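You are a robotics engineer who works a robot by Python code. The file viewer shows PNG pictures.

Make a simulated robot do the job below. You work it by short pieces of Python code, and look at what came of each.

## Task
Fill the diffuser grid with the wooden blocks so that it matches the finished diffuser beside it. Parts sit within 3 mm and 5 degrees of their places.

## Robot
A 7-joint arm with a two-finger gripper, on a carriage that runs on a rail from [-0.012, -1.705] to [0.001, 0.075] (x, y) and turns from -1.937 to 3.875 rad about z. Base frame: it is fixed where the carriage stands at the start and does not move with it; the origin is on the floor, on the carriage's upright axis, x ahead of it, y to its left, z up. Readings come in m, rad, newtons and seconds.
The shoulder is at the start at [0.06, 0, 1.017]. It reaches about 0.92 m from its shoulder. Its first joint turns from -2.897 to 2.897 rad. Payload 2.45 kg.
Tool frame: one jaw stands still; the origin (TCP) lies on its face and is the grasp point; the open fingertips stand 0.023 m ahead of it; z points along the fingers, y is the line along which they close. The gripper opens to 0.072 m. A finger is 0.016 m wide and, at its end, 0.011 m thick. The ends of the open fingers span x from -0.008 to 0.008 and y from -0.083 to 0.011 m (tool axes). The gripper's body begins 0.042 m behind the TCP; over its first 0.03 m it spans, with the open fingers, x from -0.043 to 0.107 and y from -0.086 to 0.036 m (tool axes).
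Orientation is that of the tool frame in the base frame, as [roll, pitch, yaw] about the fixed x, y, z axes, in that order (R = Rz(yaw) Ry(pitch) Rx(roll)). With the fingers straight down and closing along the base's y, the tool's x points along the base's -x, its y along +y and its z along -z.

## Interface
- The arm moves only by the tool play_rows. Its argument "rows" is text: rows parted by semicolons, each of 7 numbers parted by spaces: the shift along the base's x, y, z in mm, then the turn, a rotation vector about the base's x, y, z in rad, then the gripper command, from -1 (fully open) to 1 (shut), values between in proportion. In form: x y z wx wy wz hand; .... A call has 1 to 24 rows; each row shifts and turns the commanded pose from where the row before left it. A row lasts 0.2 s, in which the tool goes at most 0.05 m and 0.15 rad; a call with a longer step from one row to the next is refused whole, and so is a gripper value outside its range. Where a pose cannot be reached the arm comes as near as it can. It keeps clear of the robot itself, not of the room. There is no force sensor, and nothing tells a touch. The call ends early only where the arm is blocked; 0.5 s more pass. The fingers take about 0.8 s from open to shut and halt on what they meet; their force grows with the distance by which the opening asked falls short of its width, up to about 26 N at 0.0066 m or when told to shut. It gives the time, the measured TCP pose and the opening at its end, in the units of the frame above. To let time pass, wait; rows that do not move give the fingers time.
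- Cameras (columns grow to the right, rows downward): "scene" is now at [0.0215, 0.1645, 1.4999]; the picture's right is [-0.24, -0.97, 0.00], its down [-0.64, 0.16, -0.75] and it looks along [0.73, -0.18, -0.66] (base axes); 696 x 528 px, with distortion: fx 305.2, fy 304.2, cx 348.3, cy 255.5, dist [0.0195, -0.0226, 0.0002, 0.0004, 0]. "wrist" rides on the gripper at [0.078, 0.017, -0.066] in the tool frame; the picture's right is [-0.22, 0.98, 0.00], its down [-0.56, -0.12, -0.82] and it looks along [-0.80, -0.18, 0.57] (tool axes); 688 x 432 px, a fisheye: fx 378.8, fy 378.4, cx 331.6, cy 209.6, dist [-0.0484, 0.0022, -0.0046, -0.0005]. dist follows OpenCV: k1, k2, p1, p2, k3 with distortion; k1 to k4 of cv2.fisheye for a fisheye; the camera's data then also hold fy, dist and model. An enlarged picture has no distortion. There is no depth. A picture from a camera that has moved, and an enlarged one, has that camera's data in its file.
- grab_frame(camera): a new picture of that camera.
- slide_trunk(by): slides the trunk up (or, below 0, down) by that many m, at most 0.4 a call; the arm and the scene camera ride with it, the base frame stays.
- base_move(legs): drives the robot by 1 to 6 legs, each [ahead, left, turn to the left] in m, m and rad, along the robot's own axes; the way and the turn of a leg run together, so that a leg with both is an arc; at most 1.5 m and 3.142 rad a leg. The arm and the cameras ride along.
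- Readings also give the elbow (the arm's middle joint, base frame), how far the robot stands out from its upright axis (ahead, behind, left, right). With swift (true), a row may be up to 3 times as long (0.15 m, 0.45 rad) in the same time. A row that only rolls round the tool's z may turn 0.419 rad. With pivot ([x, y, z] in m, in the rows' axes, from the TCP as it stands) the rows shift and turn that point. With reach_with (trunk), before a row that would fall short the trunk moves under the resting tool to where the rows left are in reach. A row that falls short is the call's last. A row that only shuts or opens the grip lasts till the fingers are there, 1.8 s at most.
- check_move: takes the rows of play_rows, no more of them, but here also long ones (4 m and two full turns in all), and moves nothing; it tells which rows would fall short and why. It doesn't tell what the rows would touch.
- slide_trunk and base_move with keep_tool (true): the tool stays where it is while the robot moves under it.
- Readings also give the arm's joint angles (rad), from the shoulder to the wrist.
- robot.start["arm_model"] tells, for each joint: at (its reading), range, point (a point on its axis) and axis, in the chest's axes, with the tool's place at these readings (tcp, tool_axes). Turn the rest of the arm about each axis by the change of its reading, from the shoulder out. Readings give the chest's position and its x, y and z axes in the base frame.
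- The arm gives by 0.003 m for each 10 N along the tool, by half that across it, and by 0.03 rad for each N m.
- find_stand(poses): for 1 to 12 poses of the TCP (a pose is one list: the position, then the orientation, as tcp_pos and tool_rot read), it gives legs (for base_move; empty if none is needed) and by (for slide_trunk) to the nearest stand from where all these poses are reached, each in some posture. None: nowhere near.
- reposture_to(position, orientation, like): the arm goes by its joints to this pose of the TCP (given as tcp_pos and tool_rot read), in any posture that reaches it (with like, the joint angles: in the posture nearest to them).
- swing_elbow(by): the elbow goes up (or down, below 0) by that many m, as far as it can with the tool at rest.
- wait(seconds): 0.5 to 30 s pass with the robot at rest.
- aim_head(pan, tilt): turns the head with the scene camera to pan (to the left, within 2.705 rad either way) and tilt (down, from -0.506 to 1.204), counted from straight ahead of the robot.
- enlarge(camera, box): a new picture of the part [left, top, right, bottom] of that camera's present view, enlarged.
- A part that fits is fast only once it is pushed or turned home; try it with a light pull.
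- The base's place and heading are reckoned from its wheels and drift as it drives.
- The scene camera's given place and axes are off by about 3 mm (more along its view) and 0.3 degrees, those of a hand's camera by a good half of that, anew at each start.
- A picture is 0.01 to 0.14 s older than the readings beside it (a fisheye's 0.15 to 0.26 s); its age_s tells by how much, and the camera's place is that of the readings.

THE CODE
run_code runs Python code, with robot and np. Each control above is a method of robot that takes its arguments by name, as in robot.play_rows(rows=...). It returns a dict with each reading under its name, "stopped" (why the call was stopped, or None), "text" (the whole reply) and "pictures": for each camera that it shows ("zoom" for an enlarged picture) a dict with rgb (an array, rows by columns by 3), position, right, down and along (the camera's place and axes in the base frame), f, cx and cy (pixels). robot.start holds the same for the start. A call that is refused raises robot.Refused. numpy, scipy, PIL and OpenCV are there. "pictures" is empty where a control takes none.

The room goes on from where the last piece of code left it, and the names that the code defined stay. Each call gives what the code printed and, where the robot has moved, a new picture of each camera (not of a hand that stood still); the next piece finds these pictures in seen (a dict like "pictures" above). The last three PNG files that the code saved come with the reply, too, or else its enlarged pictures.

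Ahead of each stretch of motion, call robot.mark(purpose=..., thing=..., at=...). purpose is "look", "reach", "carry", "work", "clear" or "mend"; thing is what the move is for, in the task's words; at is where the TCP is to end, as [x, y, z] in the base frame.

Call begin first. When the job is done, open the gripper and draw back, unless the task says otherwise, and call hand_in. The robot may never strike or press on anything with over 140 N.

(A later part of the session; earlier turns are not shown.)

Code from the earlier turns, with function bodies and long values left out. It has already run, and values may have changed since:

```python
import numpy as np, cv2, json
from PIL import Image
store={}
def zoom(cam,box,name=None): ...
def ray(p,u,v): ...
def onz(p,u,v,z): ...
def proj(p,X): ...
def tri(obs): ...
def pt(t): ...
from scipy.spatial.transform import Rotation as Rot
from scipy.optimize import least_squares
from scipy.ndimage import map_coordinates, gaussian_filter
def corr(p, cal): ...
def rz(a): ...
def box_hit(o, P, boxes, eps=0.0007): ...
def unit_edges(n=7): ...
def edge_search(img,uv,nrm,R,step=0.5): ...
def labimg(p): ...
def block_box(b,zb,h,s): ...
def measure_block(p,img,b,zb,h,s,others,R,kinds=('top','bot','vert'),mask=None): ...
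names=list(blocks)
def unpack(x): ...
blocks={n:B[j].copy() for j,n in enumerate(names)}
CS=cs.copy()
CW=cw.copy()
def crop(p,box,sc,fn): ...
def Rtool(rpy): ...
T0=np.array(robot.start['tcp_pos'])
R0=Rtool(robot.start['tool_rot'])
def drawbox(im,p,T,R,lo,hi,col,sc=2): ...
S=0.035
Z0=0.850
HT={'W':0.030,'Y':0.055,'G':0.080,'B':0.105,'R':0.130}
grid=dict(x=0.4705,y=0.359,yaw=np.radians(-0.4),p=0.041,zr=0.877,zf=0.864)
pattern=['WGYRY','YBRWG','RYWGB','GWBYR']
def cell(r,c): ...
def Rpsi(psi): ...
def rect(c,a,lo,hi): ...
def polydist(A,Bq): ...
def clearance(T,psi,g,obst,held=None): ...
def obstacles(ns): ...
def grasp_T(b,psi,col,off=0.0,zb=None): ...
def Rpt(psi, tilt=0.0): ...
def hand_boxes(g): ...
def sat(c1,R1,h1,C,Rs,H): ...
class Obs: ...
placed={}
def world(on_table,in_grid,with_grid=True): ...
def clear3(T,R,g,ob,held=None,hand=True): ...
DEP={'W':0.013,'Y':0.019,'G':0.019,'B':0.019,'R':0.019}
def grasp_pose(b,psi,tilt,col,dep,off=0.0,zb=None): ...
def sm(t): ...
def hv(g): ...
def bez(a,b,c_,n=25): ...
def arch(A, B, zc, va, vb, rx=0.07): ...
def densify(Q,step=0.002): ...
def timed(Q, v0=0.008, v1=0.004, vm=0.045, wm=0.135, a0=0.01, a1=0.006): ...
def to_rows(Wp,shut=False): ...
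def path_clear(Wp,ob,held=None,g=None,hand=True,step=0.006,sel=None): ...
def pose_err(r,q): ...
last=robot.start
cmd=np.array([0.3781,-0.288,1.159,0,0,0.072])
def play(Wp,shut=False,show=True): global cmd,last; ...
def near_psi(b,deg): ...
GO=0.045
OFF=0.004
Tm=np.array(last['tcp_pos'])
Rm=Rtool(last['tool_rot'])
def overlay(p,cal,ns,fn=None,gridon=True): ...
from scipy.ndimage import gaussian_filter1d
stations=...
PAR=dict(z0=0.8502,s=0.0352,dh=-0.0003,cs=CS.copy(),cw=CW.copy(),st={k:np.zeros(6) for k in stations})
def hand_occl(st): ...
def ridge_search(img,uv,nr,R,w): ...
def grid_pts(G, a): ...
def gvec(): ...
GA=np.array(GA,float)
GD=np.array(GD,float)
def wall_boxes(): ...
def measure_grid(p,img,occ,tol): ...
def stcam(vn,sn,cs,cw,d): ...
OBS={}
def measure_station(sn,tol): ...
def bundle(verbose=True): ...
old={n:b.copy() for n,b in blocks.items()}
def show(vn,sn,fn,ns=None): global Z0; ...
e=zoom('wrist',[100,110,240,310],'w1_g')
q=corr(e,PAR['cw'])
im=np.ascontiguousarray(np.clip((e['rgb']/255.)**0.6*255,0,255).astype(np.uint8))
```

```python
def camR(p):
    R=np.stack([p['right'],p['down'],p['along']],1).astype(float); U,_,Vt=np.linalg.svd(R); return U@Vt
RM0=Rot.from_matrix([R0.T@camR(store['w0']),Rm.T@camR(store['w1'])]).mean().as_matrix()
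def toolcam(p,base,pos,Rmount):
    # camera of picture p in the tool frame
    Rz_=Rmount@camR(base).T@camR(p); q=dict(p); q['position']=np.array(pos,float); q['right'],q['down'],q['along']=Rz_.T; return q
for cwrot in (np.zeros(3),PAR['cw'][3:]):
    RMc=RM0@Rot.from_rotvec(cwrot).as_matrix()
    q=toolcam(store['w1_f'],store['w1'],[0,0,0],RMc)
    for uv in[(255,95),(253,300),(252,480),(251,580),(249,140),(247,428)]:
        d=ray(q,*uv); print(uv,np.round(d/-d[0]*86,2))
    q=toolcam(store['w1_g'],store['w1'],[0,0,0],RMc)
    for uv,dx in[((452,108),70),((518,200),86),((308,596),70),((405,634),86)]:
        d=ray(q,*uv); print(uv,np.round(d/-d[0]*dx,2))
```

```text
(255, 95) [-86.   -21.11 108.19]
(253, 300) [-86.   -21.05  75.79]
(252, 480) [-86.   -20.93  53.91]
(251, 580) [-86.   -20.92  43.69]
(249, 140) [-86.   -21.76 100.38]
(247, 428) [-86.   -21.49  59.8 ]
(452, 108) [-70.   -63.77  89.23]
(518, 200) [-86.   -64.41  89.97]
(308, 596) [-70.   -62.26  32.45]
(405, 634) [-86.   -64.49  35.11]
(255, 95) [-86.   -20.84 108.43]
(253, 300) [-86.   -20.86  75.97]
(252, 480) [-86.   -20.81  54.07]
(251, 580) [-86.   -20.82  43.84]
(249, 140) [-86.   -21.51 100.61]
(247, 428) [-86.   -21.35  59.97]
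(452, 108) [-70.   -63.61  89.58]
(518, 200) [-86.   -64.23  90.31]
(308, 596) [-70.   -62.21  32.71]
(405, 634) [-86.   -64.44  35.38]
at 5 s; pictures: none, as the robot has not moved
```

```python
PM0=np.array([0.078,0.0178,-0.066])
raw={}
def rebase(sn,base,q):
    st=stations[sn]; st['T']=np.array(q[:3]); st['R']=Rpt(q[3],q[4]); st['q']=np.array(q); st['base']=base
    for vn in st['views']:
        if vn not in raw: raw[vn]=store[vn]
        p=dict(raw[vn]); Rz_=st['R']@RM0@camR(base).T@camR(p)
        p['position']=st['T']+st['R']@PM0; p['right'],p['down'],p['along']=Rz_.T; store[vn]=p
rebase('w0',store['w0'],[0.3781,-0.288,1.159,0,0,0.072]); rebase('w1',store['w1'],cmd)
import inspect
def bundle(verbose=True,nshow=4):
    sns=list(OBS); x0=np.r_[np.concatenate([blocks[n] for n in names]),PAR['z0'],PAR['s'],PAR['dh'],gvec(),PAR['cs'],PAR['cw'],np.concatenate([PAR['st'][k] for k in sns])]
    def st_res(x,i):
        sn=sns[i]; B=x[:60].reshape(20,3); z0,s,dh=x[60:63]; G=x[63:70]; d=x[82+6*i:88+6*i]; out=[]
        wt=1/0.0004 if stations[sn]['cam']=='s' else 1/0.0003
        for vn,a,gq in OBS[sn]:
            p=stcam(vn,sn,x[70:76],x[76:82],d)
            if len(a):
                j=a[:,0].astype(int); ca,sa=np.cos(B[j,2]),np.sin(B[j,2])
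                P=np.stack([B[j,0]+s*(ca*a[:,2]-sa*a[:,3]),B[j,1]+s*(sa*a[:,2]+ca*a[:,3]),z0+(a[:,1]+dh)*a[:,4]],1)
                out.append(((proj(p,P)-a[:,5:7])*a[:,7:9]).sum(1)*a[:,9]*wt)
            if len(gq): out.append(((proj(p,grid_pts(G,gq))-gq[:,5:7])*gq[:,7:9]).sum(1)*gq[:,9]*wt)
        return np.concatenate(out) if out else np.zeros(0)
    sig=np.r_[np.full(70,1.0),[.004,.004,.006],[.005]*3,[.0004]*3,[.003]*3,np.concatenate([[.0003]*3+[.0007]*3 if stations[k]['cam']=='s' else [.0008]*3+[.003]*3 for k in sns])]; mu=np.r_[x0[:70],np.zeros(len(x0)-70)]
    sig[66]=0.00005; mu[66]=0.041
    x=x0.copy(); PW=2.0
    for it in range(4):
        H=np.diag((PW/sig)**2); g=(PW/sig)**2*(x-mu); meds=[]
        for i in range(len(sns)):
            r0=st_res(x,i)
            if not len(r0): continue
            js=sorted({int(j) for _,a,_ in OBS[sns[i]] for j in a[:,0]})
            idx=[3*j+k for j in js for k in range(3)]+list(range(60,70))+(list(range(70,76)) if stations[sns[i]]['cam']=='s' else list(range(76,82)))+list(range(82+6*i,88+6*i))
            J=np.zeros((len(r0),len(idx)))
            for k,ix in enumerate(idx):
                xx=x.copy(); xx[ix]+=1e-5; J[:,k]=(st_res(xx,i)-r0)/1e-5
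            w=1/(1+(r0/1.0)**2) if it>0 else 1/np.sqrt(1+r0**2)
            H[np.ix_(idx,idx)]+=J.T@(J*w[:,None]); g[idx]+=J.T@(w*r0); meds.append((sns[i],len(r0),round(float(np.median(np.abs(r0))),2)))
        x-=np.linalg.solve(H,g)
    for j,n in enumerate(names): blocks[n]=x[3*j:3*j+3].copy()
    PAR['z0'],PAR['s'],PAR['dh']=x[60:63]
    global Z0; Z0=PAR['z0']
    for k,v in zip(('x','y','yaw','p','zr','zf','t'),x[63:70]): grid[k]=float(v)
    PAR['cs']=x[70:76].copy(); PAR['cw']=x[76:82].copy()
    for i,k in enumerate(sns): PAR['st'][k]=x[82+6*i:88+6*i].copy()
    if verbose:
        print(meds[-nshow:]); print('z0 s dh',x[60:63],'grid',x[63:70]); print('cs',np.round(x[70:76]*1000,1),'cw',np.round(x[76:82]*1000,1))
        for k in sns[-nshow:]: print('  st',k,np.round(PAR['st'][k]*1000,1))
bundle(False)
for sn in stations: measure_station(sn,0.0012)
bundle()
print(blocks['W4'])
def in_tool(sn,X):
    st=stations[sn]; d=PAR['st'][sn]; return (Rot.from_rotvec(d[3:]).as_matrix()@st['R']).T@(np.array(X)-st['T']-d[:3])
print(in_tool('w1',[*blocks['W4'][:2],Z0+0.03]))
```

```text
[('s0', 2372, 0.17), ('s1', 1748, 0.18), ('w0', 2371, 0.36), ('w1', 459, 0.19)]
z0 s dh [ 0.849   0.0354 -0.0005] grid [ 0.4727  0.36   -0.0081  0.041   0.8758  0.8641  0.0041]
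cs [-1.  -0.1  8.3 -1.4 -0.8 -2.4] cw [-0.2  0.1  0.   0.4  0.4  1.6]
  st s0 [-0.1  0.1  0.1  0.1  0.1  0.2]
  st s1 [ 0.1 -0.  -0.1 -0.  -0.1 -0.1]
  st w0 [ 0.4 -0.1 -1.6  2.8 -0.   0.3]
  st w1 [-0.7 -0.4  1.7 -0.2  0.5 -0. ]
[ 0.3805  0.0996 -0.597 ]
[-0.0007 -0.0199  0.0627]
at 5 s; pictures: none, as the robot has not moved
```

```python
def grasp_q(n,psi,tilt,off,bias):
    T,R=grasp_pose(blocks[n],psi,tilt,n[0],DEP[n[0]],off); return np.r_[T-bias,psi,tilt,GO]
def shut_now(Wp):
    global cmd,last
    rows=to_rows(Wp)+['0 0 0 0 0 0 1']; assert len(rows)<=24
    r=robot.play_rows(rows='; '.join(rows)); last=r; cmd=Wp[-1].copy(); e=pose_err(r,cmd)
    print('t %.1f rows %d tcp %s err mm %s rot %s gap %.4f stopped %s'%(r['time_s'],len(rows),np.array(r['tcp_pos']),np.round(e[0],1),np.round(e[1],4),r['finger_gap'],r['stopped']))
    return r
bias=PAR['st']['w1'][:3].copy()
n='W4'; psi=near_psi(blocks[n],-34)
qa=grasp_q(n,psi,0,OFF,bias); qb=grasp_q(n,psi,0,0.0005,bias)
Wp=timed(np.array([cmd,qa+[0,0,0.03,0,0,0],qa+[0,0,0.006,0,0,0],qb]),v1=0.003,a1=0.004)
print(Wp)
robot.mark(purpose='reach',thing='white block',at=[float(v) for v in qb[:3]])
r=shut_now(Wp)
```

```text
[[ 0.3917  0.1168  0.94   -0.5969  0.      0.045 ]
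 [ 0.3925  0.1173  0.9277 -0.5969  0.      0.045 ]
 [ 0.3932  0.1177  0.9119 -0.597   0.      0.045 ]
 [ 0.3932  0.1177  0.8997 -0.597   0.      0.045 ]
 [ 0.3926  0.1169  0.8915 -0.597   0.      0.045 ]
 [ 0.3912  0.1148  0.8873 -0.597   0.      0.045 ]]
t 7.2 rows 6 tcp [0.392  0.1145 0.8863] err mm [ 0.8 -0.3 -1. ] rot [-0.0027  0.0006 -0.0006] gap 0.0349 stopped None
at 7 s; pictures: scene, wrist
```

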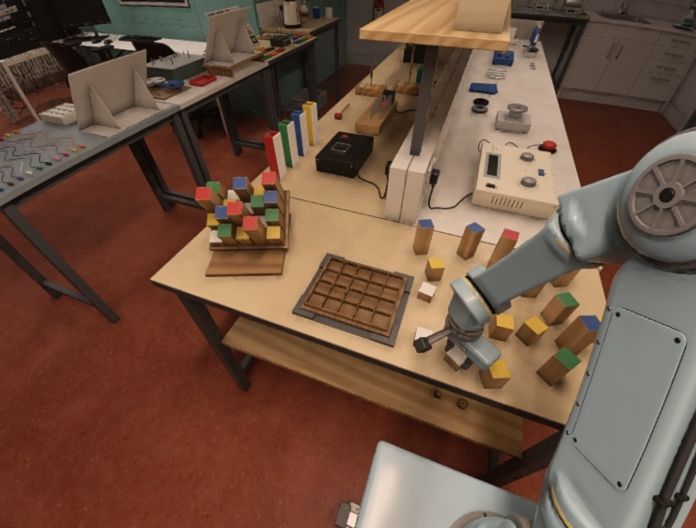

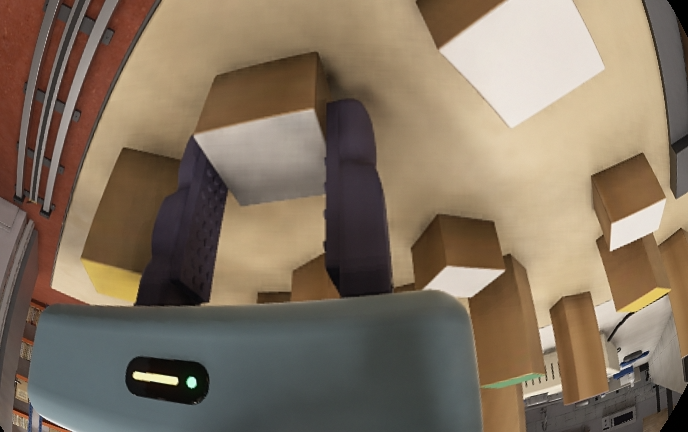

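```python
table=list(names); cells=[]
nst=[1]
BOXES={'c':[150,0,400,220],'l':[60,20,260,300],'r':[380,0,620,200],'r2':[380,130,640,400],'rr':[520,0,688,220],'t':[200,0,480,120]}
def new_station(held=None,keys=('c','l','r','r2','rr'),skip=()):
    nst[0]+=1; sn='w%d'%nst[0]; base=robot.grab_frame(camera='wrist')['pictures']['wrist']; store[sn]=base; vs=[]
    for k in keys:
        zoom('wrist',BOXES[k],sn+'_'+k); vs.append(sn+'_'+k)
    stations[sn]=dict(views=vs,table=list(table),cells=list(cells),cam='w',g=0.035 if held else cmd[5],held=held,skip=skip,read=pose_err(last,cmd))
    rebase(sn,base,cmd); return sn
def localize(sn,init=None,tols=(0.003,0.0015,0.001)):
    PAR['st'][sn]=np.zeros(6) if init is None else np.array(init,float)
    B=np.array([blocks[n] for n in names]); G=gvec(); s=PAR['s']
    for tol in tols:
        measure_station(sn,tol)
        def f(d):
            out=[2*d[:3]/0.002,2*d[3:]/0.004]
            for vn,a,gq in OBS[sn]:
                p=stcam(vn,sn,PAR['cs'],PAR['cw'],d)
                if len(a):
                    j=a[:,0].astype(int); ca,sa=np.cos(B[j,2]),np.sin(B[j,2])
                    P=np.stack([B[j,0]+s*(ca*a[:,2]-sa*a[:,3]),B[j,1]+s*(sa*a[:,2]+ca*a[:,3]),PAR['z0']+(a[:,1]+PAR['dh'])*a[:,4]],1)
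                    out.append(((proj(p,P)-a[:,5:7])*a[:,7:9]).sum(1)*a[:,9]/0.0003)
                if len(gq): out.append(((proj(p,grid_pts(G,gq))-gq[:,5:7])*gq[:,7:9]).sum(1)*gq[:,9]/0.0003)
            return np.concatenate(out)
        so=least_squares(f,PAR['st'][sn],loss='cauchy',x_scale=0.001); PAR['st'][sn]=so.x
    print(' loc',sn,np.round(so.x*1000,1),'n',len(so.fun),'med %.2f'%np.median(np.abs(so.fun)))
    return so.x
HU=[]
for kind,i,U,D in unit_edges(14): HU.append((kind,i,U,D))
def fit_held(sn,col,Lp,LR,fn=None,view='c'):
    # Lp: middle of the block's top in the tool frame, LR: block axes in the tool frame (z up); returns both refined
    st=stations[sn]; vn=sn+'_'+view; p=corr(store[vn],PAR['cw']); q=dict(p); q['position']=st['R'].T@(p['position']-st['T'])
    for k in('right','down','along'): q[k]=st['R'].T@p[k]
    img=labimg(store[vn]); H,W=img.shape[:2]; h=HT[col]+PAR['dh']; s=PAR['s']; o=q['position']
    occ=[(np.array([0,0.007,-0.01]),np.eye(3),np.array([.0095,.0075,.035])),(np.array([0,-0.042,-0.01]),np.eye(3),np.array([.0095,.0085,.035]))]
    def pts(d,U): return ((U-[0,0,1])*[s,s,h])@(Rot.from_rotvec(d[3:]).as_matrix()@LR).T+Lp+d[:3]
    d=np.zeros(6)
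    for tol in(0.003,0.0015,0.0007):
        rows=[]; lo=LR.T@(o-Lp); fv=[lo[1]>s/2+.003,lo[0]<-s/2-.003,lo[1]<-s/2-.003,lo[0]>s/2+.003]
        for kind,i,U,D in HU:
            if kind=='bot' and not fv[i]: continue
            if kind=='vert' and fv[i]==fv[i-1]: continue
            P=pts(d,U); uv=proj(q,P); t=proj(q,pts(d,U+0.01*D))-uv; t/=np.linalg.norm(t,axis=1)[:,None]; nr=np.stack([t[:,1],-t[:,0]],1)
            dep=(P-o)@q['along']; R=max(3,tol*q['f']/dep.mean())
            ok=(uv[:,0]>8)&(uv[:,0]<W-9)&(uv[:,1]>8)&(uv[:,1]<H-9)&~box_hit(o,P,occ,-0.001)
            if not ok.any(): continue
            e,s_=edge_search(img,uv[ok],nr[ok],R); k=s_>2.0
            rows.append(np.c_[U[ok],uv[ok]+e[:,None]*nr[ok],nr[ok],dep[ok]/q['f']][k])
        a=np.vstack(rows)
        f=lambda d: np.r_[((proj(q,pts(d,a[:,:3]))-a[:,3:5])*a[:,5:7]).sum(1)*a[:,7]/0.0002,d[:3]/[0.003,0.001,0.002],d[3:]/[0.002,0.005,0.003]]
        so=least_squares(f,d,loss='cauchy',x_scale=0.001); d=so.x
    Lp2=Lp+d[:3]; LR2=Rot.from_rotvec(d[3:]).as_matrix()@LR
    print(' held top',np.round(Lp2*1000,1),'shift',np.round(d*1000,1),'n',len(a),'med %.2f'%np.median(np.abs(so.fun)))
    if fn:
        im=np.ascontiguousarray(store[vn]['rgb'].copy()); drawbox(im,q,Lp2,LR2,(-s/2,-s/2,-h),(s/2,s/2,0),(0,255,255),1); Image.fromarray(im).save(fn)
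    return Lp2,LR2
def nominal_held(col,tilt):
    T,R=grasp_pose([0,0,0],0,tilt,col,DEP[col],0,zb=0.0); return R.T@(np.array([0,0,HT[col]])-T),R.T
table.remove('W4')
sn=new_station('W'); localize(sn,PAR['st']['w1'])
Lp,LR=fit_held(sn,'W',*nominal_held('W',0),fn='a.png')
bundle()
show(sn+'_r',sn,'b.png'); _=show(sn+'_rr',sn,'c.png')
```

```text
loc w2 [ 0.6 -0.8 -0.9  0.7  1.1  0.7] n 370 med 0.20
 held top [  1.3 -17.6   7.9] shift [ 1.3 -0.1 -2.1 -0.   3.7 -0.4] n 65 med 0.33
[('s1', 1748, 0.18), ('w0', 2371, 0.36), ('w1', 459, 0.19), ('w2', 364, 0.19)]
z0 s dh [ 0.8493  0.0354 -0.0005] grid [ 0.4724  0.3603 -0.0078  0.041   0.8761  0.8644  0.0041]
cs [-1.2 -0.2  8.  -1.5 -1.1 -2.6] cw [-0.2  0.1  0.1  0.7  0.7  1.3]
  st s1 [ 0.1  0.  -0.1  0.  -0.1 -0.1]
  st w0 [ 0.3  0.1 -1.3  2.8 -0.3  0.2]
  st w1 [-0.9 -0.1  2.1 -0.3  0.3 -0.1]
  st w2 [ 0.4 -0.5 -0.6  0.4  0.9  0.6]
at 7 s; pictures: a.png, b.png, c.png
```

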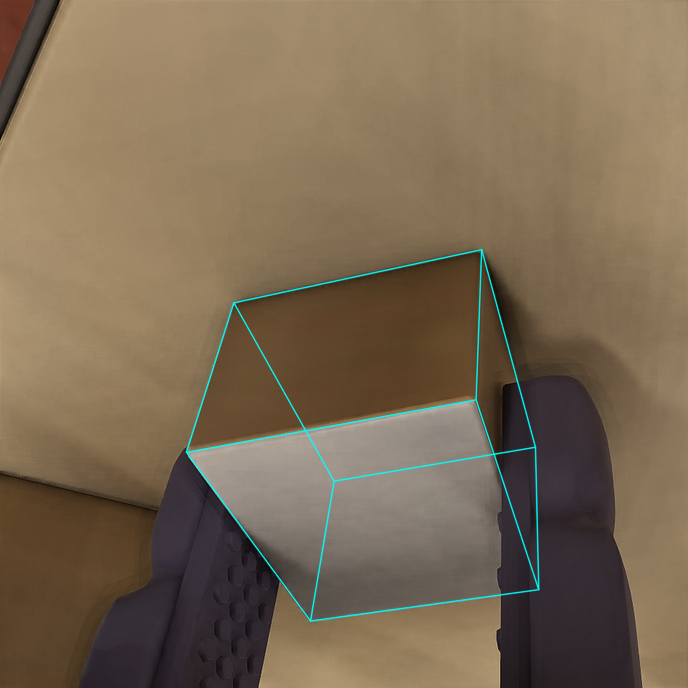

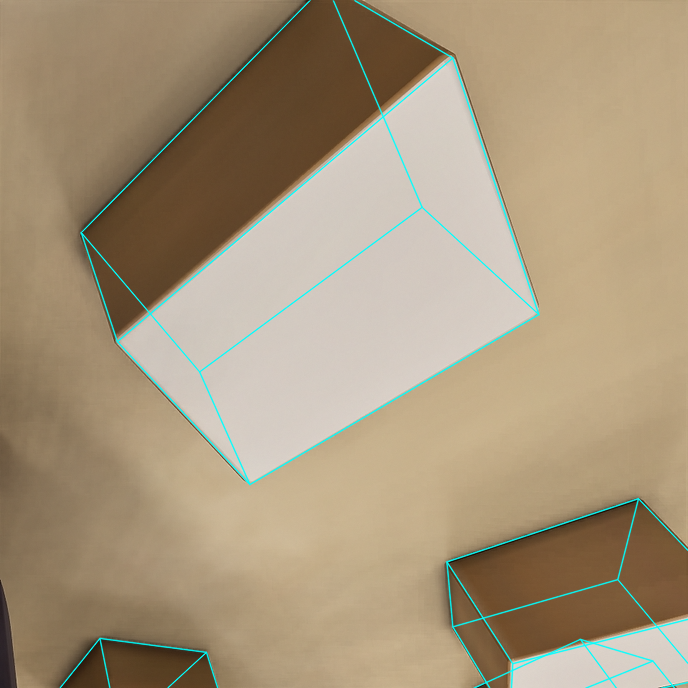

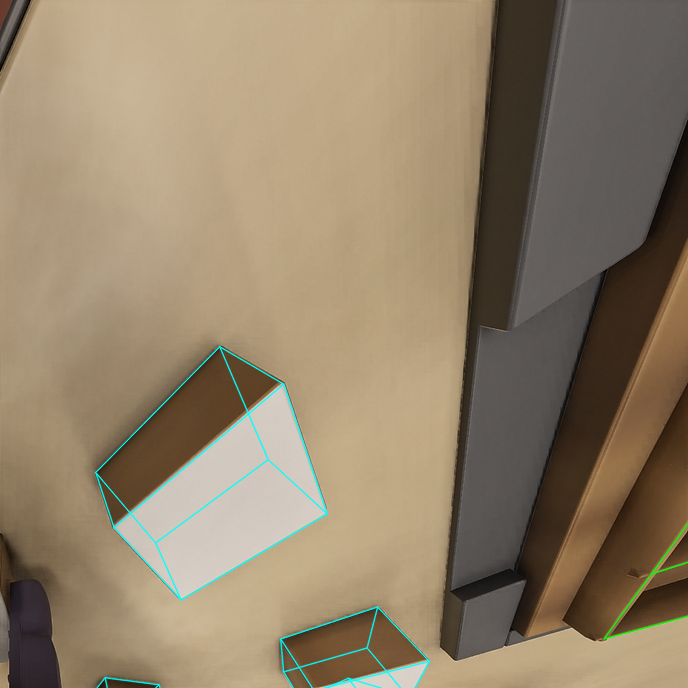

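```python
def held_box(col,Lp,LR): return (Lp+LR@[0,0,-HT[col]/2],LR,np.array([S/2,S/2,HT[col]/2]))
def place_q(rc,col,Lp,LR,psi,tilt,up,bias=np.zeros(6)):
    R=Rot.from_rotvec(bias[3:]).as_matrix()@Rpt(psi,tilt); bot=Lp+LR@[0,0,-HT[col]]
    return np.r_[np.r_[cell(*rc),grid['zf']+up]-R@bot-bias[:3],psi,tilt,0.035]
def transfer(qA,qB,ob,held=None,va=0.02,vb=0.02,margin=0.014,pre=None,post=None,verbose=True,v1=0.004,a1=0.006):
    cA=clear3(qA[:3],Rpt(qA[3],qA[4]),qA[5],ob,held)[0]; cB=clear3(qB[:3],Rpt(qB[3],qB[4]),qB[5],ob,held)[0]; best=None
    for ea in(0,0.015,0.03,0.05,0.07,0.09,0.11):
      for eb in(0,0.015,0.03,0.05,0.07,0.09):
        z1=max(qA[2]+va+ea,qB[2]+vb+eb)
        for dz in(0.02,0.035,0.05,0.065,0.08,0.10,0.12):
            zc=z1+dz; cost=2*zc+0.3*(ea+eb)
            if best is not None and cost>=best[0]: break
            P,f=arch(qA[:3],qB[:3],zc,va+ea,vb+eb,rx=0.10); f=0.5*f+0.5*sm(f)
            Q=np.c_[P,qA[3:6]+np.outer(f,qB[3:6]-qA[3:6])]
            ok=True; worst=1
            for q in densify(Q[::3],0.012):
                dA=np.linalg.norm(q[:2]-qA[:2]); dB=np.linalg.norm(q[:2]-qB[:2])
                if min(dA,dB)<0.0005: continue
                need=min(margin,max(cA,0)+0.6*dA,max(cB,0)+0.6*dB)
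                c_=clear3(q[:3],Rpt(q[3],q[4]),q[5],ob,held)[0]
                if c_<need-0.0005: ok=False; break
            if ok: best=(cost,Q,zc,ea,eb); break
    Q=best[1]
    if pre is not None: Q=np.vstack([pre,Q])
    if post is not None: Q=np.vstack([Q,post])
    Wp=timed(Q,v1=v1,a1=a1)
    if verbose:
        far=lambda q: min(np.linalg.norm(q[:2]-qA[:2]),np.linalg.norm(q[:2]-qB[:2]))>0.02
        print(' plan: cruise %.3f ea %.3f eb %.3f rows %d ends %.1f %.1f mid'%(*best[2:],len(Wp)-1,cA*1000,cB*1000),path_clear(Wp,ob,held,sel=far)[:3])
    return Wp
def carry_to(rc,col,psi_deg,tilt):
    psi=grid['yaw']+np.radians(psi_deg)
    qB=place_q(rc,col,Lp,LR,psi,tilt,grid['zr']-grid['zf']+0.006); qA=cmd.copy(); qA[5]=0.035
    Wp=transfer(qA,qB,world(table,cells),held_box(col,Lp,LR),va=0.012,vb=0.008)
    return np.vstack([Wp,Wp[-1]])
import time
t_=time.time(); rc=(0,0); Wp=carry_to(rc,'W',0,0); print(time.time()-t_); print(Wp[:,:4])
robot.mark(purpose='carry',thing='white block',at=[float(v) for v in place_q(rc,'W',Lp,LR,grid['yaw'],0,0)[:3]])
r=play(Wp,shut=True)
```

```text
plan: cruise 0.948 ea 0.000 eb 0.000 rows 14 ends 15.6 5.9 mid (np.float64(0.01497711585248307), 'W3', 6)
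0.4159836769104004
[[ 0.3912  0.1148  0.8873 -0.597 ]
 [ 0.3912  0.1149  0.8996 -0.597 ]
 [ 0.3916  0.1207  0.92   -0.5918]
 [ 0.3931  0.1449  0.938  -0.5651]
 [ 0.3956  0.1836  0.9465 -0.5081]
 [ 0.3983  0.2266  0.9479 -0.4292]
 [ 0.4011  0.2697  0.9479 -0.3405]
 [ 0.4038  0.3127  0.9479 -0.2491]
 [ 0.4063  0.3524  0.9479 -0.1682]
 [ 0.4085  0.3866  0.9475 -0.1054]
 [ 0.4103  0.4152  0.9458 -0.0602]
 [ 0.4117  0.4381  0.9424 -0.0304]
 [ 0.4128  0.4546  0.9364 -0.013 ]
 [ 0.4131  0.4604  0.9266 -0.0078]
 [ 0.4131  0.4604  0.9199 -0.0078]
 [ 0.4131  0.4604  0.9199 -0.0078]]
t 10.5 rows 15 tcp [0.4128 0.4607 0.9204] err mm [-0.3  0.3  0.5] rot [ 0.0006  0.003  -0.0038] gap 0.0349 stopped None
at 11 s; pictures: scene, wrist
```

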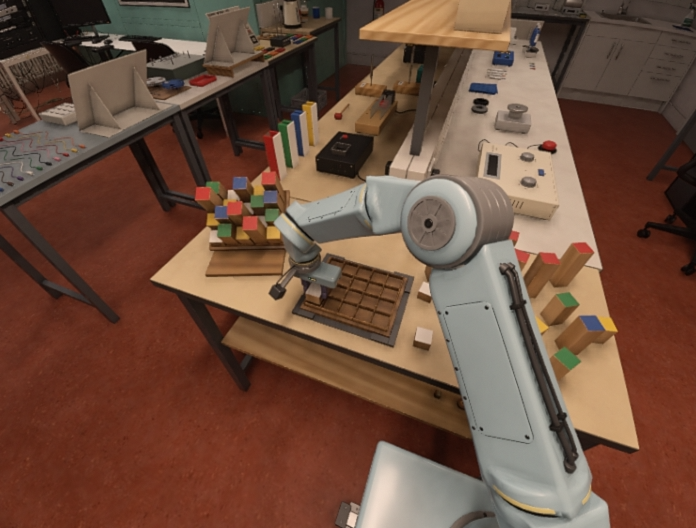

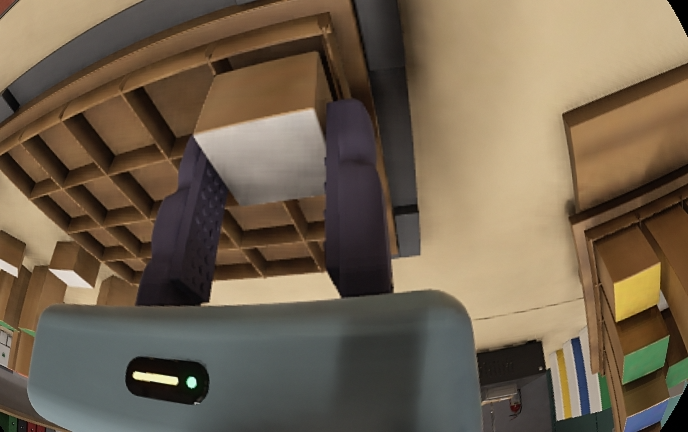

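```python
BOXES.update({'ll':[0,90,200,330],'m':[200,150,430,310]})
sn=new_station('W',keys=('c','l','ll','m')); localize(sn)
Lp,LR=fit_held(sn,'W',Lp,LR)
def block_err(sn,rc,col):
    st=stations[sn]; d=PAR['st'][sn]; R=Rot.from_rotvec(d[3:]).as_matrix()@st['R']; T=st['T']+d[:3]
    bot=T+R@(Lp+LR@[0,0,-HT[col]]); A=R@LR; yaw=(np.arctan2(A[1,0],A[0,0])-grid['yaw']+np.pi/4)%(np.pi/2)-np.pi/4
    e=bot-np.r_[cell(*rc),grid['zf']]
    print(' bottom vs cell mm',np.round(e*1000,2),'yaw deg %.2f'%np.degrees(yaw),'lean mrad',np.round(A[:2,2]*1000,1)); return e,yaw,A[:2,2]
block_err(sn,rc,'W')
bundle(); block_err(sn,rc,'W')
show(sn+'_c',sn,'a.png'); _=show(sn+'_ll',sn,'b.png')
```

```text
loc w3 [ 0.9 -0.3 -1.1  5.1  4.4 -0.7] n 446 med 0.30
 held top [  1.4 -17.7   7.7] shift [ 0.1 -0.  -0.2 -0.6 -5.8  0.4] n 64 med 0.19
 bottom vs cell mm [ 0.8  -0.15 16.7 ] yaw deg -0.04 lean mrad [ 2.3 -5.7]
[('w0', 2371, 0.36), ('w1', 459, 0.18), ('w2', 364, 0.18), ('w3', 440, 0.26)]
z0 s dh [ 0.8496  0.0354 -0.0005] grid [ 0.4721  0.3605 -0.0071  0.041   0.8763  0.8645  0.004 ]
cs [-1.  -0.2  7.7 -1.6 -1.6 -3.1] cw [-0.2  0.1  0.1  1.7  1.5  1.7]
  st w0 [ 0.4  0.3 -1.1  1.9 -1.2  0.5]
  st w1 [-1.1 -0.   2.4 -1.5  0.2  0.2]
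  st w2 [ 0.2 -0.4 -0.3 -0.8  0.7  0.9]
  st w3 [ 0.4 -0.2 -0.9  3.9  3.3 -0.5]
 bottom vs cell mm [ 0.85 -0.23 16.85] yaw deg -0.07 lean mrad [ 1.2 -4.5]
at 11 s; pictures: a.png, b.png
```

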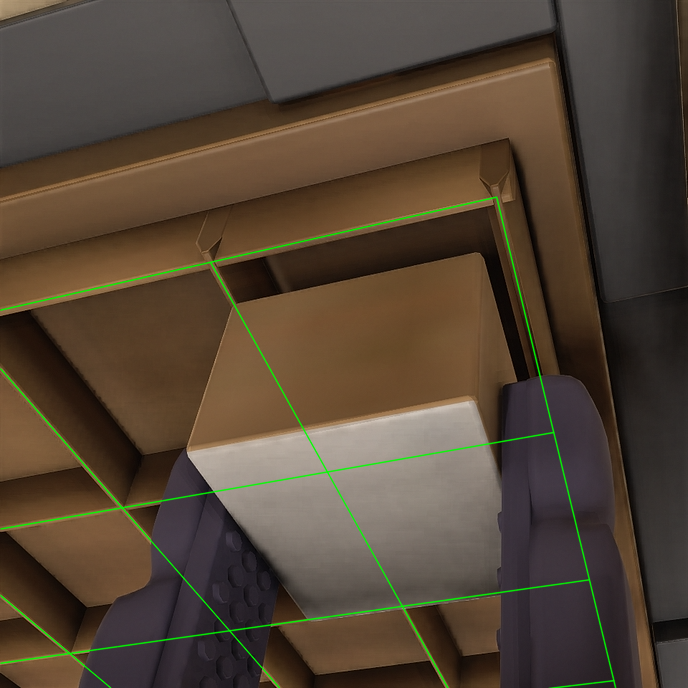

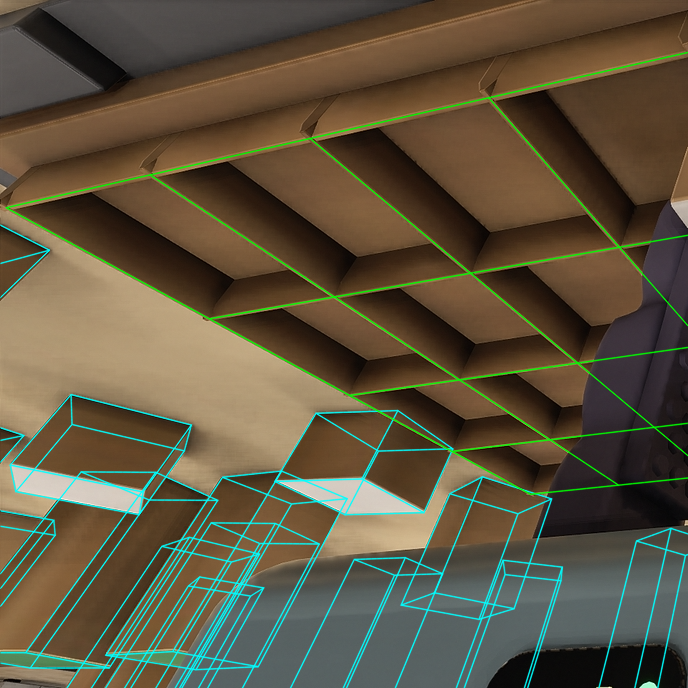

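```python
def insert(sn,rc,col,name):
    global cmd,last
    e,yaw,lean=block_err(sn,rc,col)
    assert np.abs(e[:2]).max()<0.004 and abs(yaw)<0.03
    q0=cmd.copy(); q1=q0.copy(); q1[:2]-=e[:2]; q1[2]-=0.003; q2=q1.copy(); q2[2]=q0[2]-e[2]-0.0002
    Wp=timed(np.array([q0,q1,q2]),v0=0.003,v1=0.003,a0=0.004,a1=0.003)
    rows=to_rows(Wp,shut=True)+['0 0 0 0 0 0 1','0 0 0 0 0 0 %.3f'%hv(GO)]
    r=robot.play_rows(rows='; '.join(rows)); last=r; cmd=Wp[-1].copy(); cmd[5]=GO; e=pose_err(r,cmd)
    print('t %.1f rows %d tcp %s err mm %s rot %s gap %.4f stopped %s'%(r['time_s'],len(rows),np.array(r['tcp_pos']),np.round(e[0],1),np.round(e[1],4),r['finger_gap'],r['stopped']))
    cells.append(rc); placed[rc]=name
    return r
r=insert(sn,rc,'W','W4')
def check_seat(rc,fn='a.png'):
    sn=new_station(None,keys=('c','l','ll','m')); localize(sn,PAR['st'][list(OBS)[-1]])
    st=stations[sn]; d=PAR['st'][sn]; R=Rot.from_rotvec(d[3:]).as_matrix()@st['R']; T=st['T']+d[:3]; col=pattern[rc[0]][rc[1]]
    Rb=rz(grid['yaw']); top=np.r_[cell(*rc),grid['zf']+HT[col]+PAR['dh']]
    L,LRr=fit_held(sn,col,R.T@(top-T),R.T@Rb,fn=fn); A=R@LRr
    print(' seated: top off mm',np.round((T+R@L-top)*1000,1),'yaw deg %.1f'%np.degrees(np.arctan2(A[1,0],A[0,0])-grid['yaw']),'lean mrad',np.round(A[:2,2]*1000,1))
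check_seat(rc)
```

```text
bottom vs cell mm [ 0.85 -0.23 16.85] yaw deg -0.07 lean mrad [ 1.2 -4.5]
t 12.0 rows 6 tcp [0.4113 0.4625 0.9012] err mm [-1.   1.9 -1.7] rot [-0.0016  0.003  -0.0018] gap 0.0449 stopped None
 loc w4 [ 1.5  0.2 -1.9  1.2  2.5 -2.3] n 268 med 0.31
 held top [  1.8 -17.8   6.6] shift [-0.7  0.  -0.4 -1.1  3.7  0.3] n 49 med 0.09
 seated: top off mm [0.7 0.  0.4] yaw deg -0.0 lean mrad [ 3.7 -1.2]
at 12 s; pictures: scene, wrist, a.png
```

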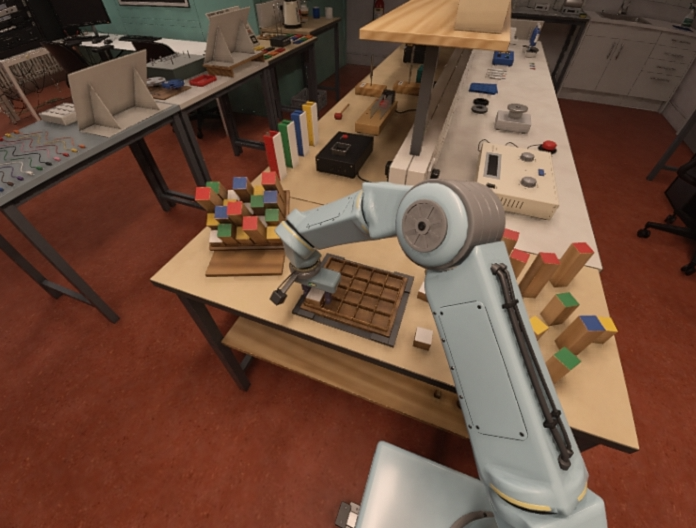

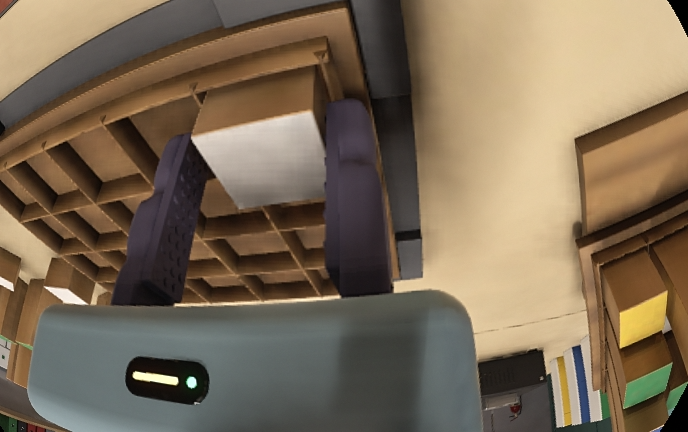

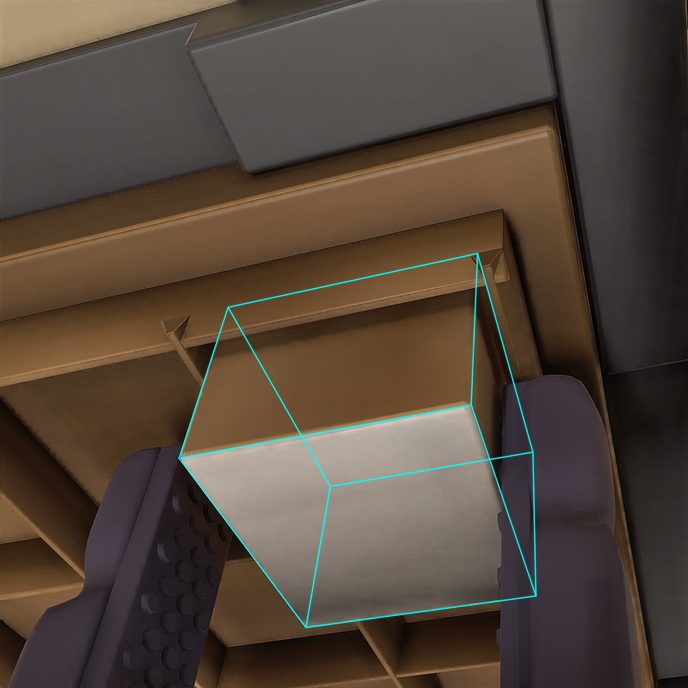

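```python
GB=np.array([0.0004,-0.0002,-0.0008])
def report(r,nrows):
    e=pose_err(r,cmd)
    print('t %.1f rows %d tcp %s err mm %s rot %s gap %.4f stopped %s'%(r['time_s'],nrows,np.array(r['tcp_pos']),np.round(e[0],1),np.round(e[1]*1000,1),r['finger_gap'],r['stopped']))
    assert r['stopped'] is None and np.abs(e[0]).max()<4.5, r['text']
def run_rows(rows,qend):
    global cmd,last
    assert len(rows)<=24,len(rows)
    r=robot.play_rows(rows='; '.join(rows)); last=r; cmd=np.array(qend,float); report(r,len(rows)); return r
def plan_reach(n,psi_deg,tilt_deg,start=None):
    psi=near_psi(blocks[n],psi_deg); tilt=np.radians(tilt_deg); q0=(cmd if start is None else start).copy()
    qa=grasp_q(n,psi,tilt,OFF,GB); qb=grasp_q(n,psi,tilt,0.0008,GB); qa[2]+=0.006
    q1=q0.copy(); q1[:3]+=rz(q0[3])@[0,0.003,0.005]
    return transfer(q1,qa,world(table,cells),None,va=0.018,vb=0.016,pre=q0[None],post=qb[None],v1=0.003,a1=0.005)
CN={'W':'white','Y':'yellow','G':'green','B':'blue','R':'red'}
def pick(n,psi_deg,tilt_deg=0):
    global Lp,LR,sn
    Wp=plan_reach(n,psi_deg,tilt_deg); rows=to_rows(Wp)
    ck=robot.check_move(rows='; '.join(rows))['text']; assert 'every row is in reach' in ck,ck
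    robot.mark(purpose='reach',thing=CN[n[0]]+' block',at=[float(v) for v in Wp[-1,:3]])
    r=run_rows(rows+['0 0 0 0 0 0 1'],Wp[-1])
    assert 0.031<r['finger_gap']<0.0365,r['finger_gap']
    table.remove(n)
    sn=new_station(n[0],keys=('c','l','r','r2'))
    if len(table)>1: localize(sn,np.r_[GB,0,0,0])
    Lp,LR=fit_held(sn,n[0],*nominal_held(n[0],np.radians(tilt_deg)),fn='held.png')
def carry(n,rc,psi_deg):
    global Lp,LR,sn
    col=n[0]; assert pattern[rc[0]][rc[1]]==col and rc not in cells
    Wp=carry_to(rc,col,psi_deg,cmd[4]); rows=to_rows(Wp,shut=True)
    ck=robot.check_move(rows='; '.join(rows))['text']; assert 'every row is in reach' in ck,ck
    robot.mark(purpose='carry',thing=CN[col]+' block',at=[float(v) for v in place_q(rc,col,Lp,LR,Wp[-1,3],cmd[4],0)[:3]])
    r=run_rows(rows,Wp[-1]); assert 0.031<r['finger_gap']<0.0365
    sn=new_station(col,keys=('c','l','ll','m','r')); localize(sn,np.r_[GB,0,0,0])
    Lp,LR=fit_held(sn,col,Lp,LR); block_err(sn,rc,col)
def put(n,rc):
    col=n[0]; e,yaw,lean=block_err(sn,rc,col)
    assert np.abs(e[:2]).max()<0.0035 and abs(yaw)<0.025 and 0.013<e[2]<0.022
    q0=cmd.copy(); q1=q0.copy(); q1[:2]-=e[:2]; q1[2]-=0.003; q2=q1.copy(); q2[2]=q0[2]-e[2]+0.0003
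    Wp=timed(np.array([q0,q1,q2]),v0=0.003,v1=0.003,a0=0.004,a1=0.003)
    run_rows(to_rows(Wp,shut=True),Wp[-1])
    robot.mark(purpose='clear',thing=CN[col]+' block',at=[float(v) for v in cmd[:3]])
    run_rows(['0 0 0 0 0 0 %.3f'%hv(GO)],np.r_[cmd[:5],GO])
    cells.append(rc); placed[rc]=n
pick('W3',2); carry('W3',(3,1),0); _=show(sn+'_c',sn,'b.png',[])
```

```text
plan: cruise 0.946 ea 0.000 eb 0.000 rows 13 ends 3.2 4.2 mid (np.float64(0.021287861337250774), 'cell00', 0)
t 15.9 rows 14 tcp [0.3988 0.1961 0.8898] err mm [-0.5  0.8 -0.6] rot [ 2.6  0.1 -0.5] gap 0.0349 stopped None
 loc w5 [-0.3  0.5 -1.5  4.3 -3.5  0.7] n 217 med 0.26
 held top [ -1.1 -17.5   9.9] shift [-1.1  0.  -0.1  1.1  5.3 -0.1] n 59 med 0.35
 plan: cruise 0.950 ea 0.000 eb 0.000 rows 12 ends 43.3 5.9 mid (np.float64(0.026647913172205752), 'grid', 6)
t 18.6 rows 13 tcp [0.5336 0.4201 0.9235] err mm [0.6 1.5 1.3] rot [-3.6 -2.   2.5] gap 0.0349 stopped None
 loc w6 [ 0.4 -0.2  3.8 -2.2 -2.5  1.3] n 363 med 0.28
 held top [ -1.2 -17.7  10. ] shift [-0.1 -0.2  0.  -0.2 -3.5  0.2] n 60 med 0.19
 bottom vs cell mm [ 0.73 -0.49 21.6 ] yaw deg 0.07 lean mrad [-0.6  3.1]
at 19 s; pictures: scene, wrist, held.png, b.png
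```

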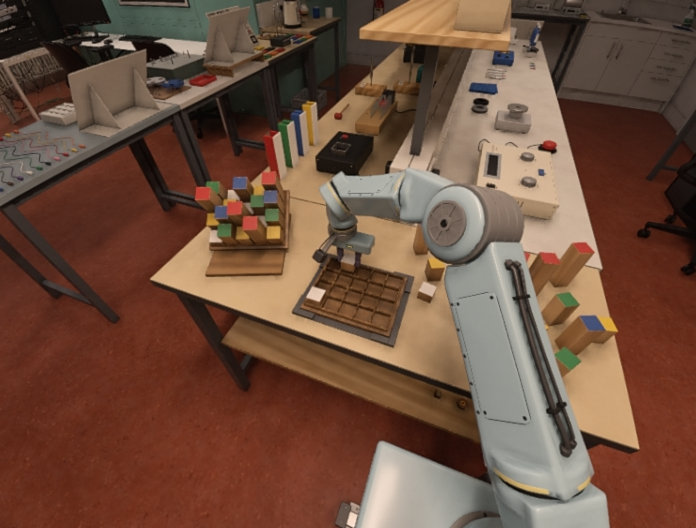

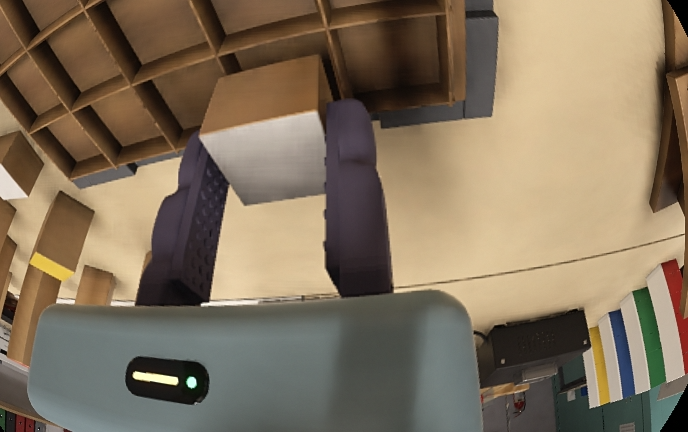

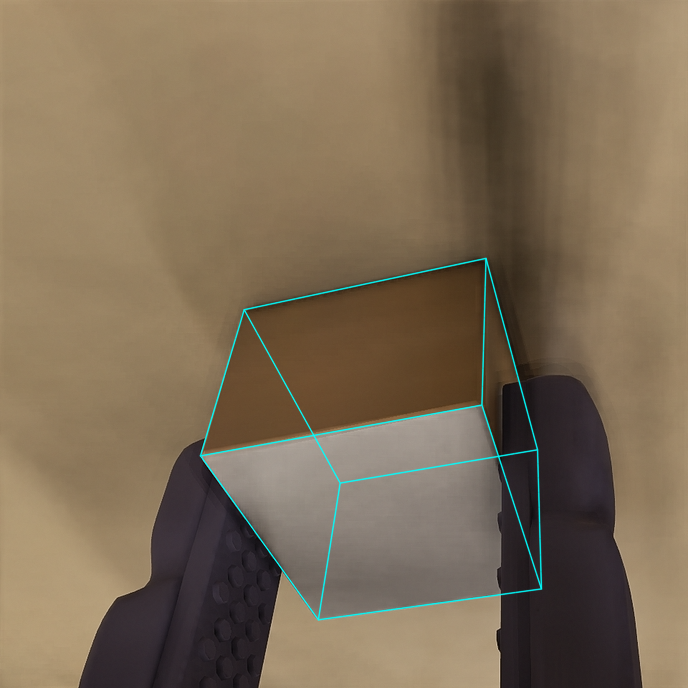

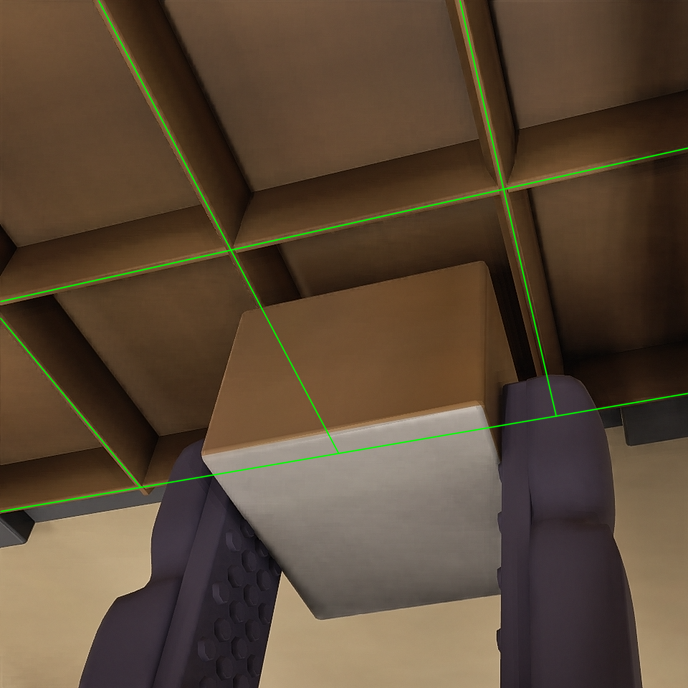

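```python
del OBS[sn]
sn=new_station('W',keys=('c','l','ll','m','r')); localize(sn,np.r_[GB,0,0,0]); block_err(sn,(3,1),'W')
g=robot.grab_frame(camera='wrist'); print(g['text'], g['pictures']['wrist']['age_s'])
```

```text
loc w7 [ 0.4 -0.2  3.8 -2.2 -2.6  1.3] n 363 med 0.28
 bottom vs cell mm [ 0.73 -0.49 21.61] yaw deg 0.07 lean mrad [-0.7  3.1]
taken 0.183
at 19 s; pictures: 083_zoom.png, 084_zoom.png, 085_zoom.png
```

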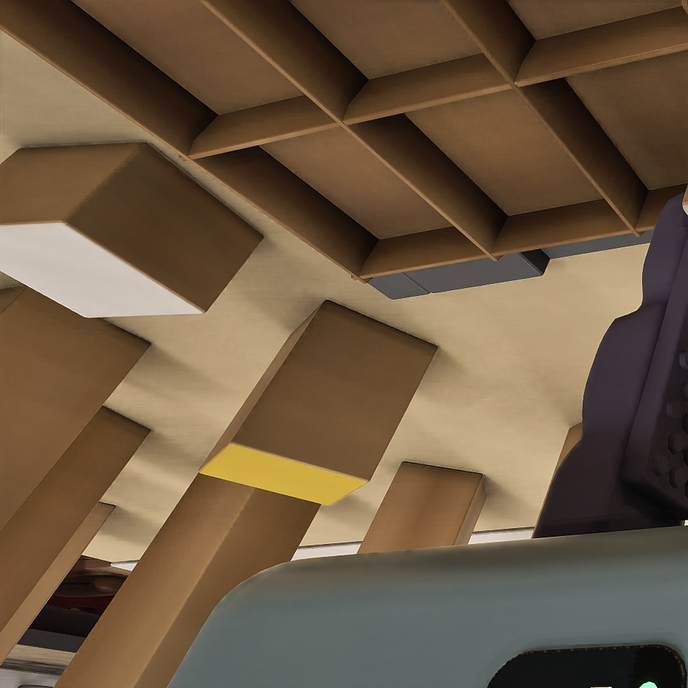

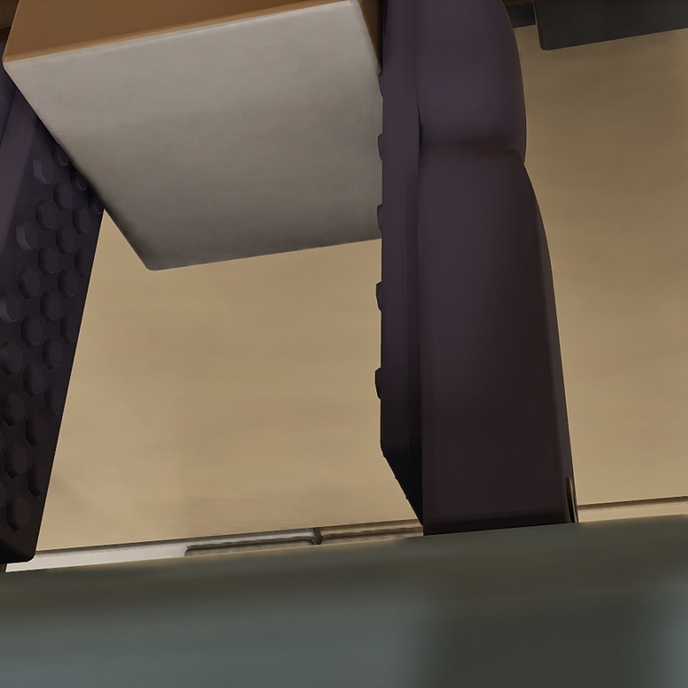

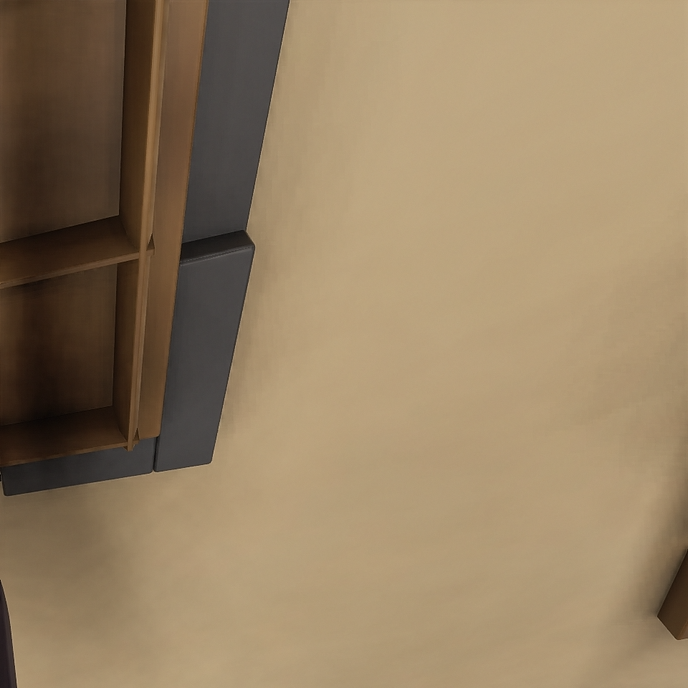

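```python
del OBS[sn]
def put(n,rc,zbias=None):
    col=n[0]; e,yaw,lean=block_err(sn,rc,col)
    assert np.abs(e[:2]).max()<0.0035 and abs(yaw)<0.025 and 0.013<e[2]<0.023
    zb=np.clip(PAR['st'][sn][2],-0.002,0.0) if zbias is None else zbias
    q0=cmd.copy(); q1=q0.copy(); q1[:2]-=e[:2]; q1[2]-=0.003; q2=q1.copy(); q2[2]=q0[2]-(e[2]-PAR['st'][sn][2]+zb)+0.0002
    Wp=timed(np.array([q0,q1,q2]),v0=0.003,v1=0.003,a0=0.004,a1=0.003)
    r=run_rows(to_rows(Wp,shut=True),Wp[-1])
    assert pose_err(r,cmd)[0][2]<3.0
    robot.mark(purpose='clear',thing=CN[col]+' block',at=[float(v) for v in cmd[:3]])
    run_rows(['0 0 0 0 0 0 %.3f'%hv(GO)],np.r_[cmd[:5],GO])
    cells.append(rc); placed[rc]=n
put('W3',(3,1),-0.0005); check_seat((3,1))
```

```text
bottom vs cell mm [ 0.73 -0.49 21.61] yaw deg 0.07 lean mrad [-0.7  3.1]
t 19.7 rows 4 tcp [0.5318 0.4205 0.9051] err mm [-0.5  1.4 -0. ] rot [-3.6 -2.   2.5] gap 0.0349 stopped None
t 20.3 rows 1 tcp [0.5326 0.4195 0.9045] err mm [ 0.3  0.4 -0.6] rot [-3.6 -3.   2.5] gap 0.0448 stopped None
 loc w8 [ 1.2 -0.   0.1 -0.7 -2.2  0.9] n 279 med 0.33
 held top [  0.5 -17.5  10.1] shift [ 0.9  0.5 -1.2 -0.9 14.8  0.5] n 48 med 0.13
 seated: top off mm [-0.9  0.5  1.2] yaw deg -0.0 lean mrad [14.8 -1. ]
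at 20 s; pictures: scene, wrist, a.png
```

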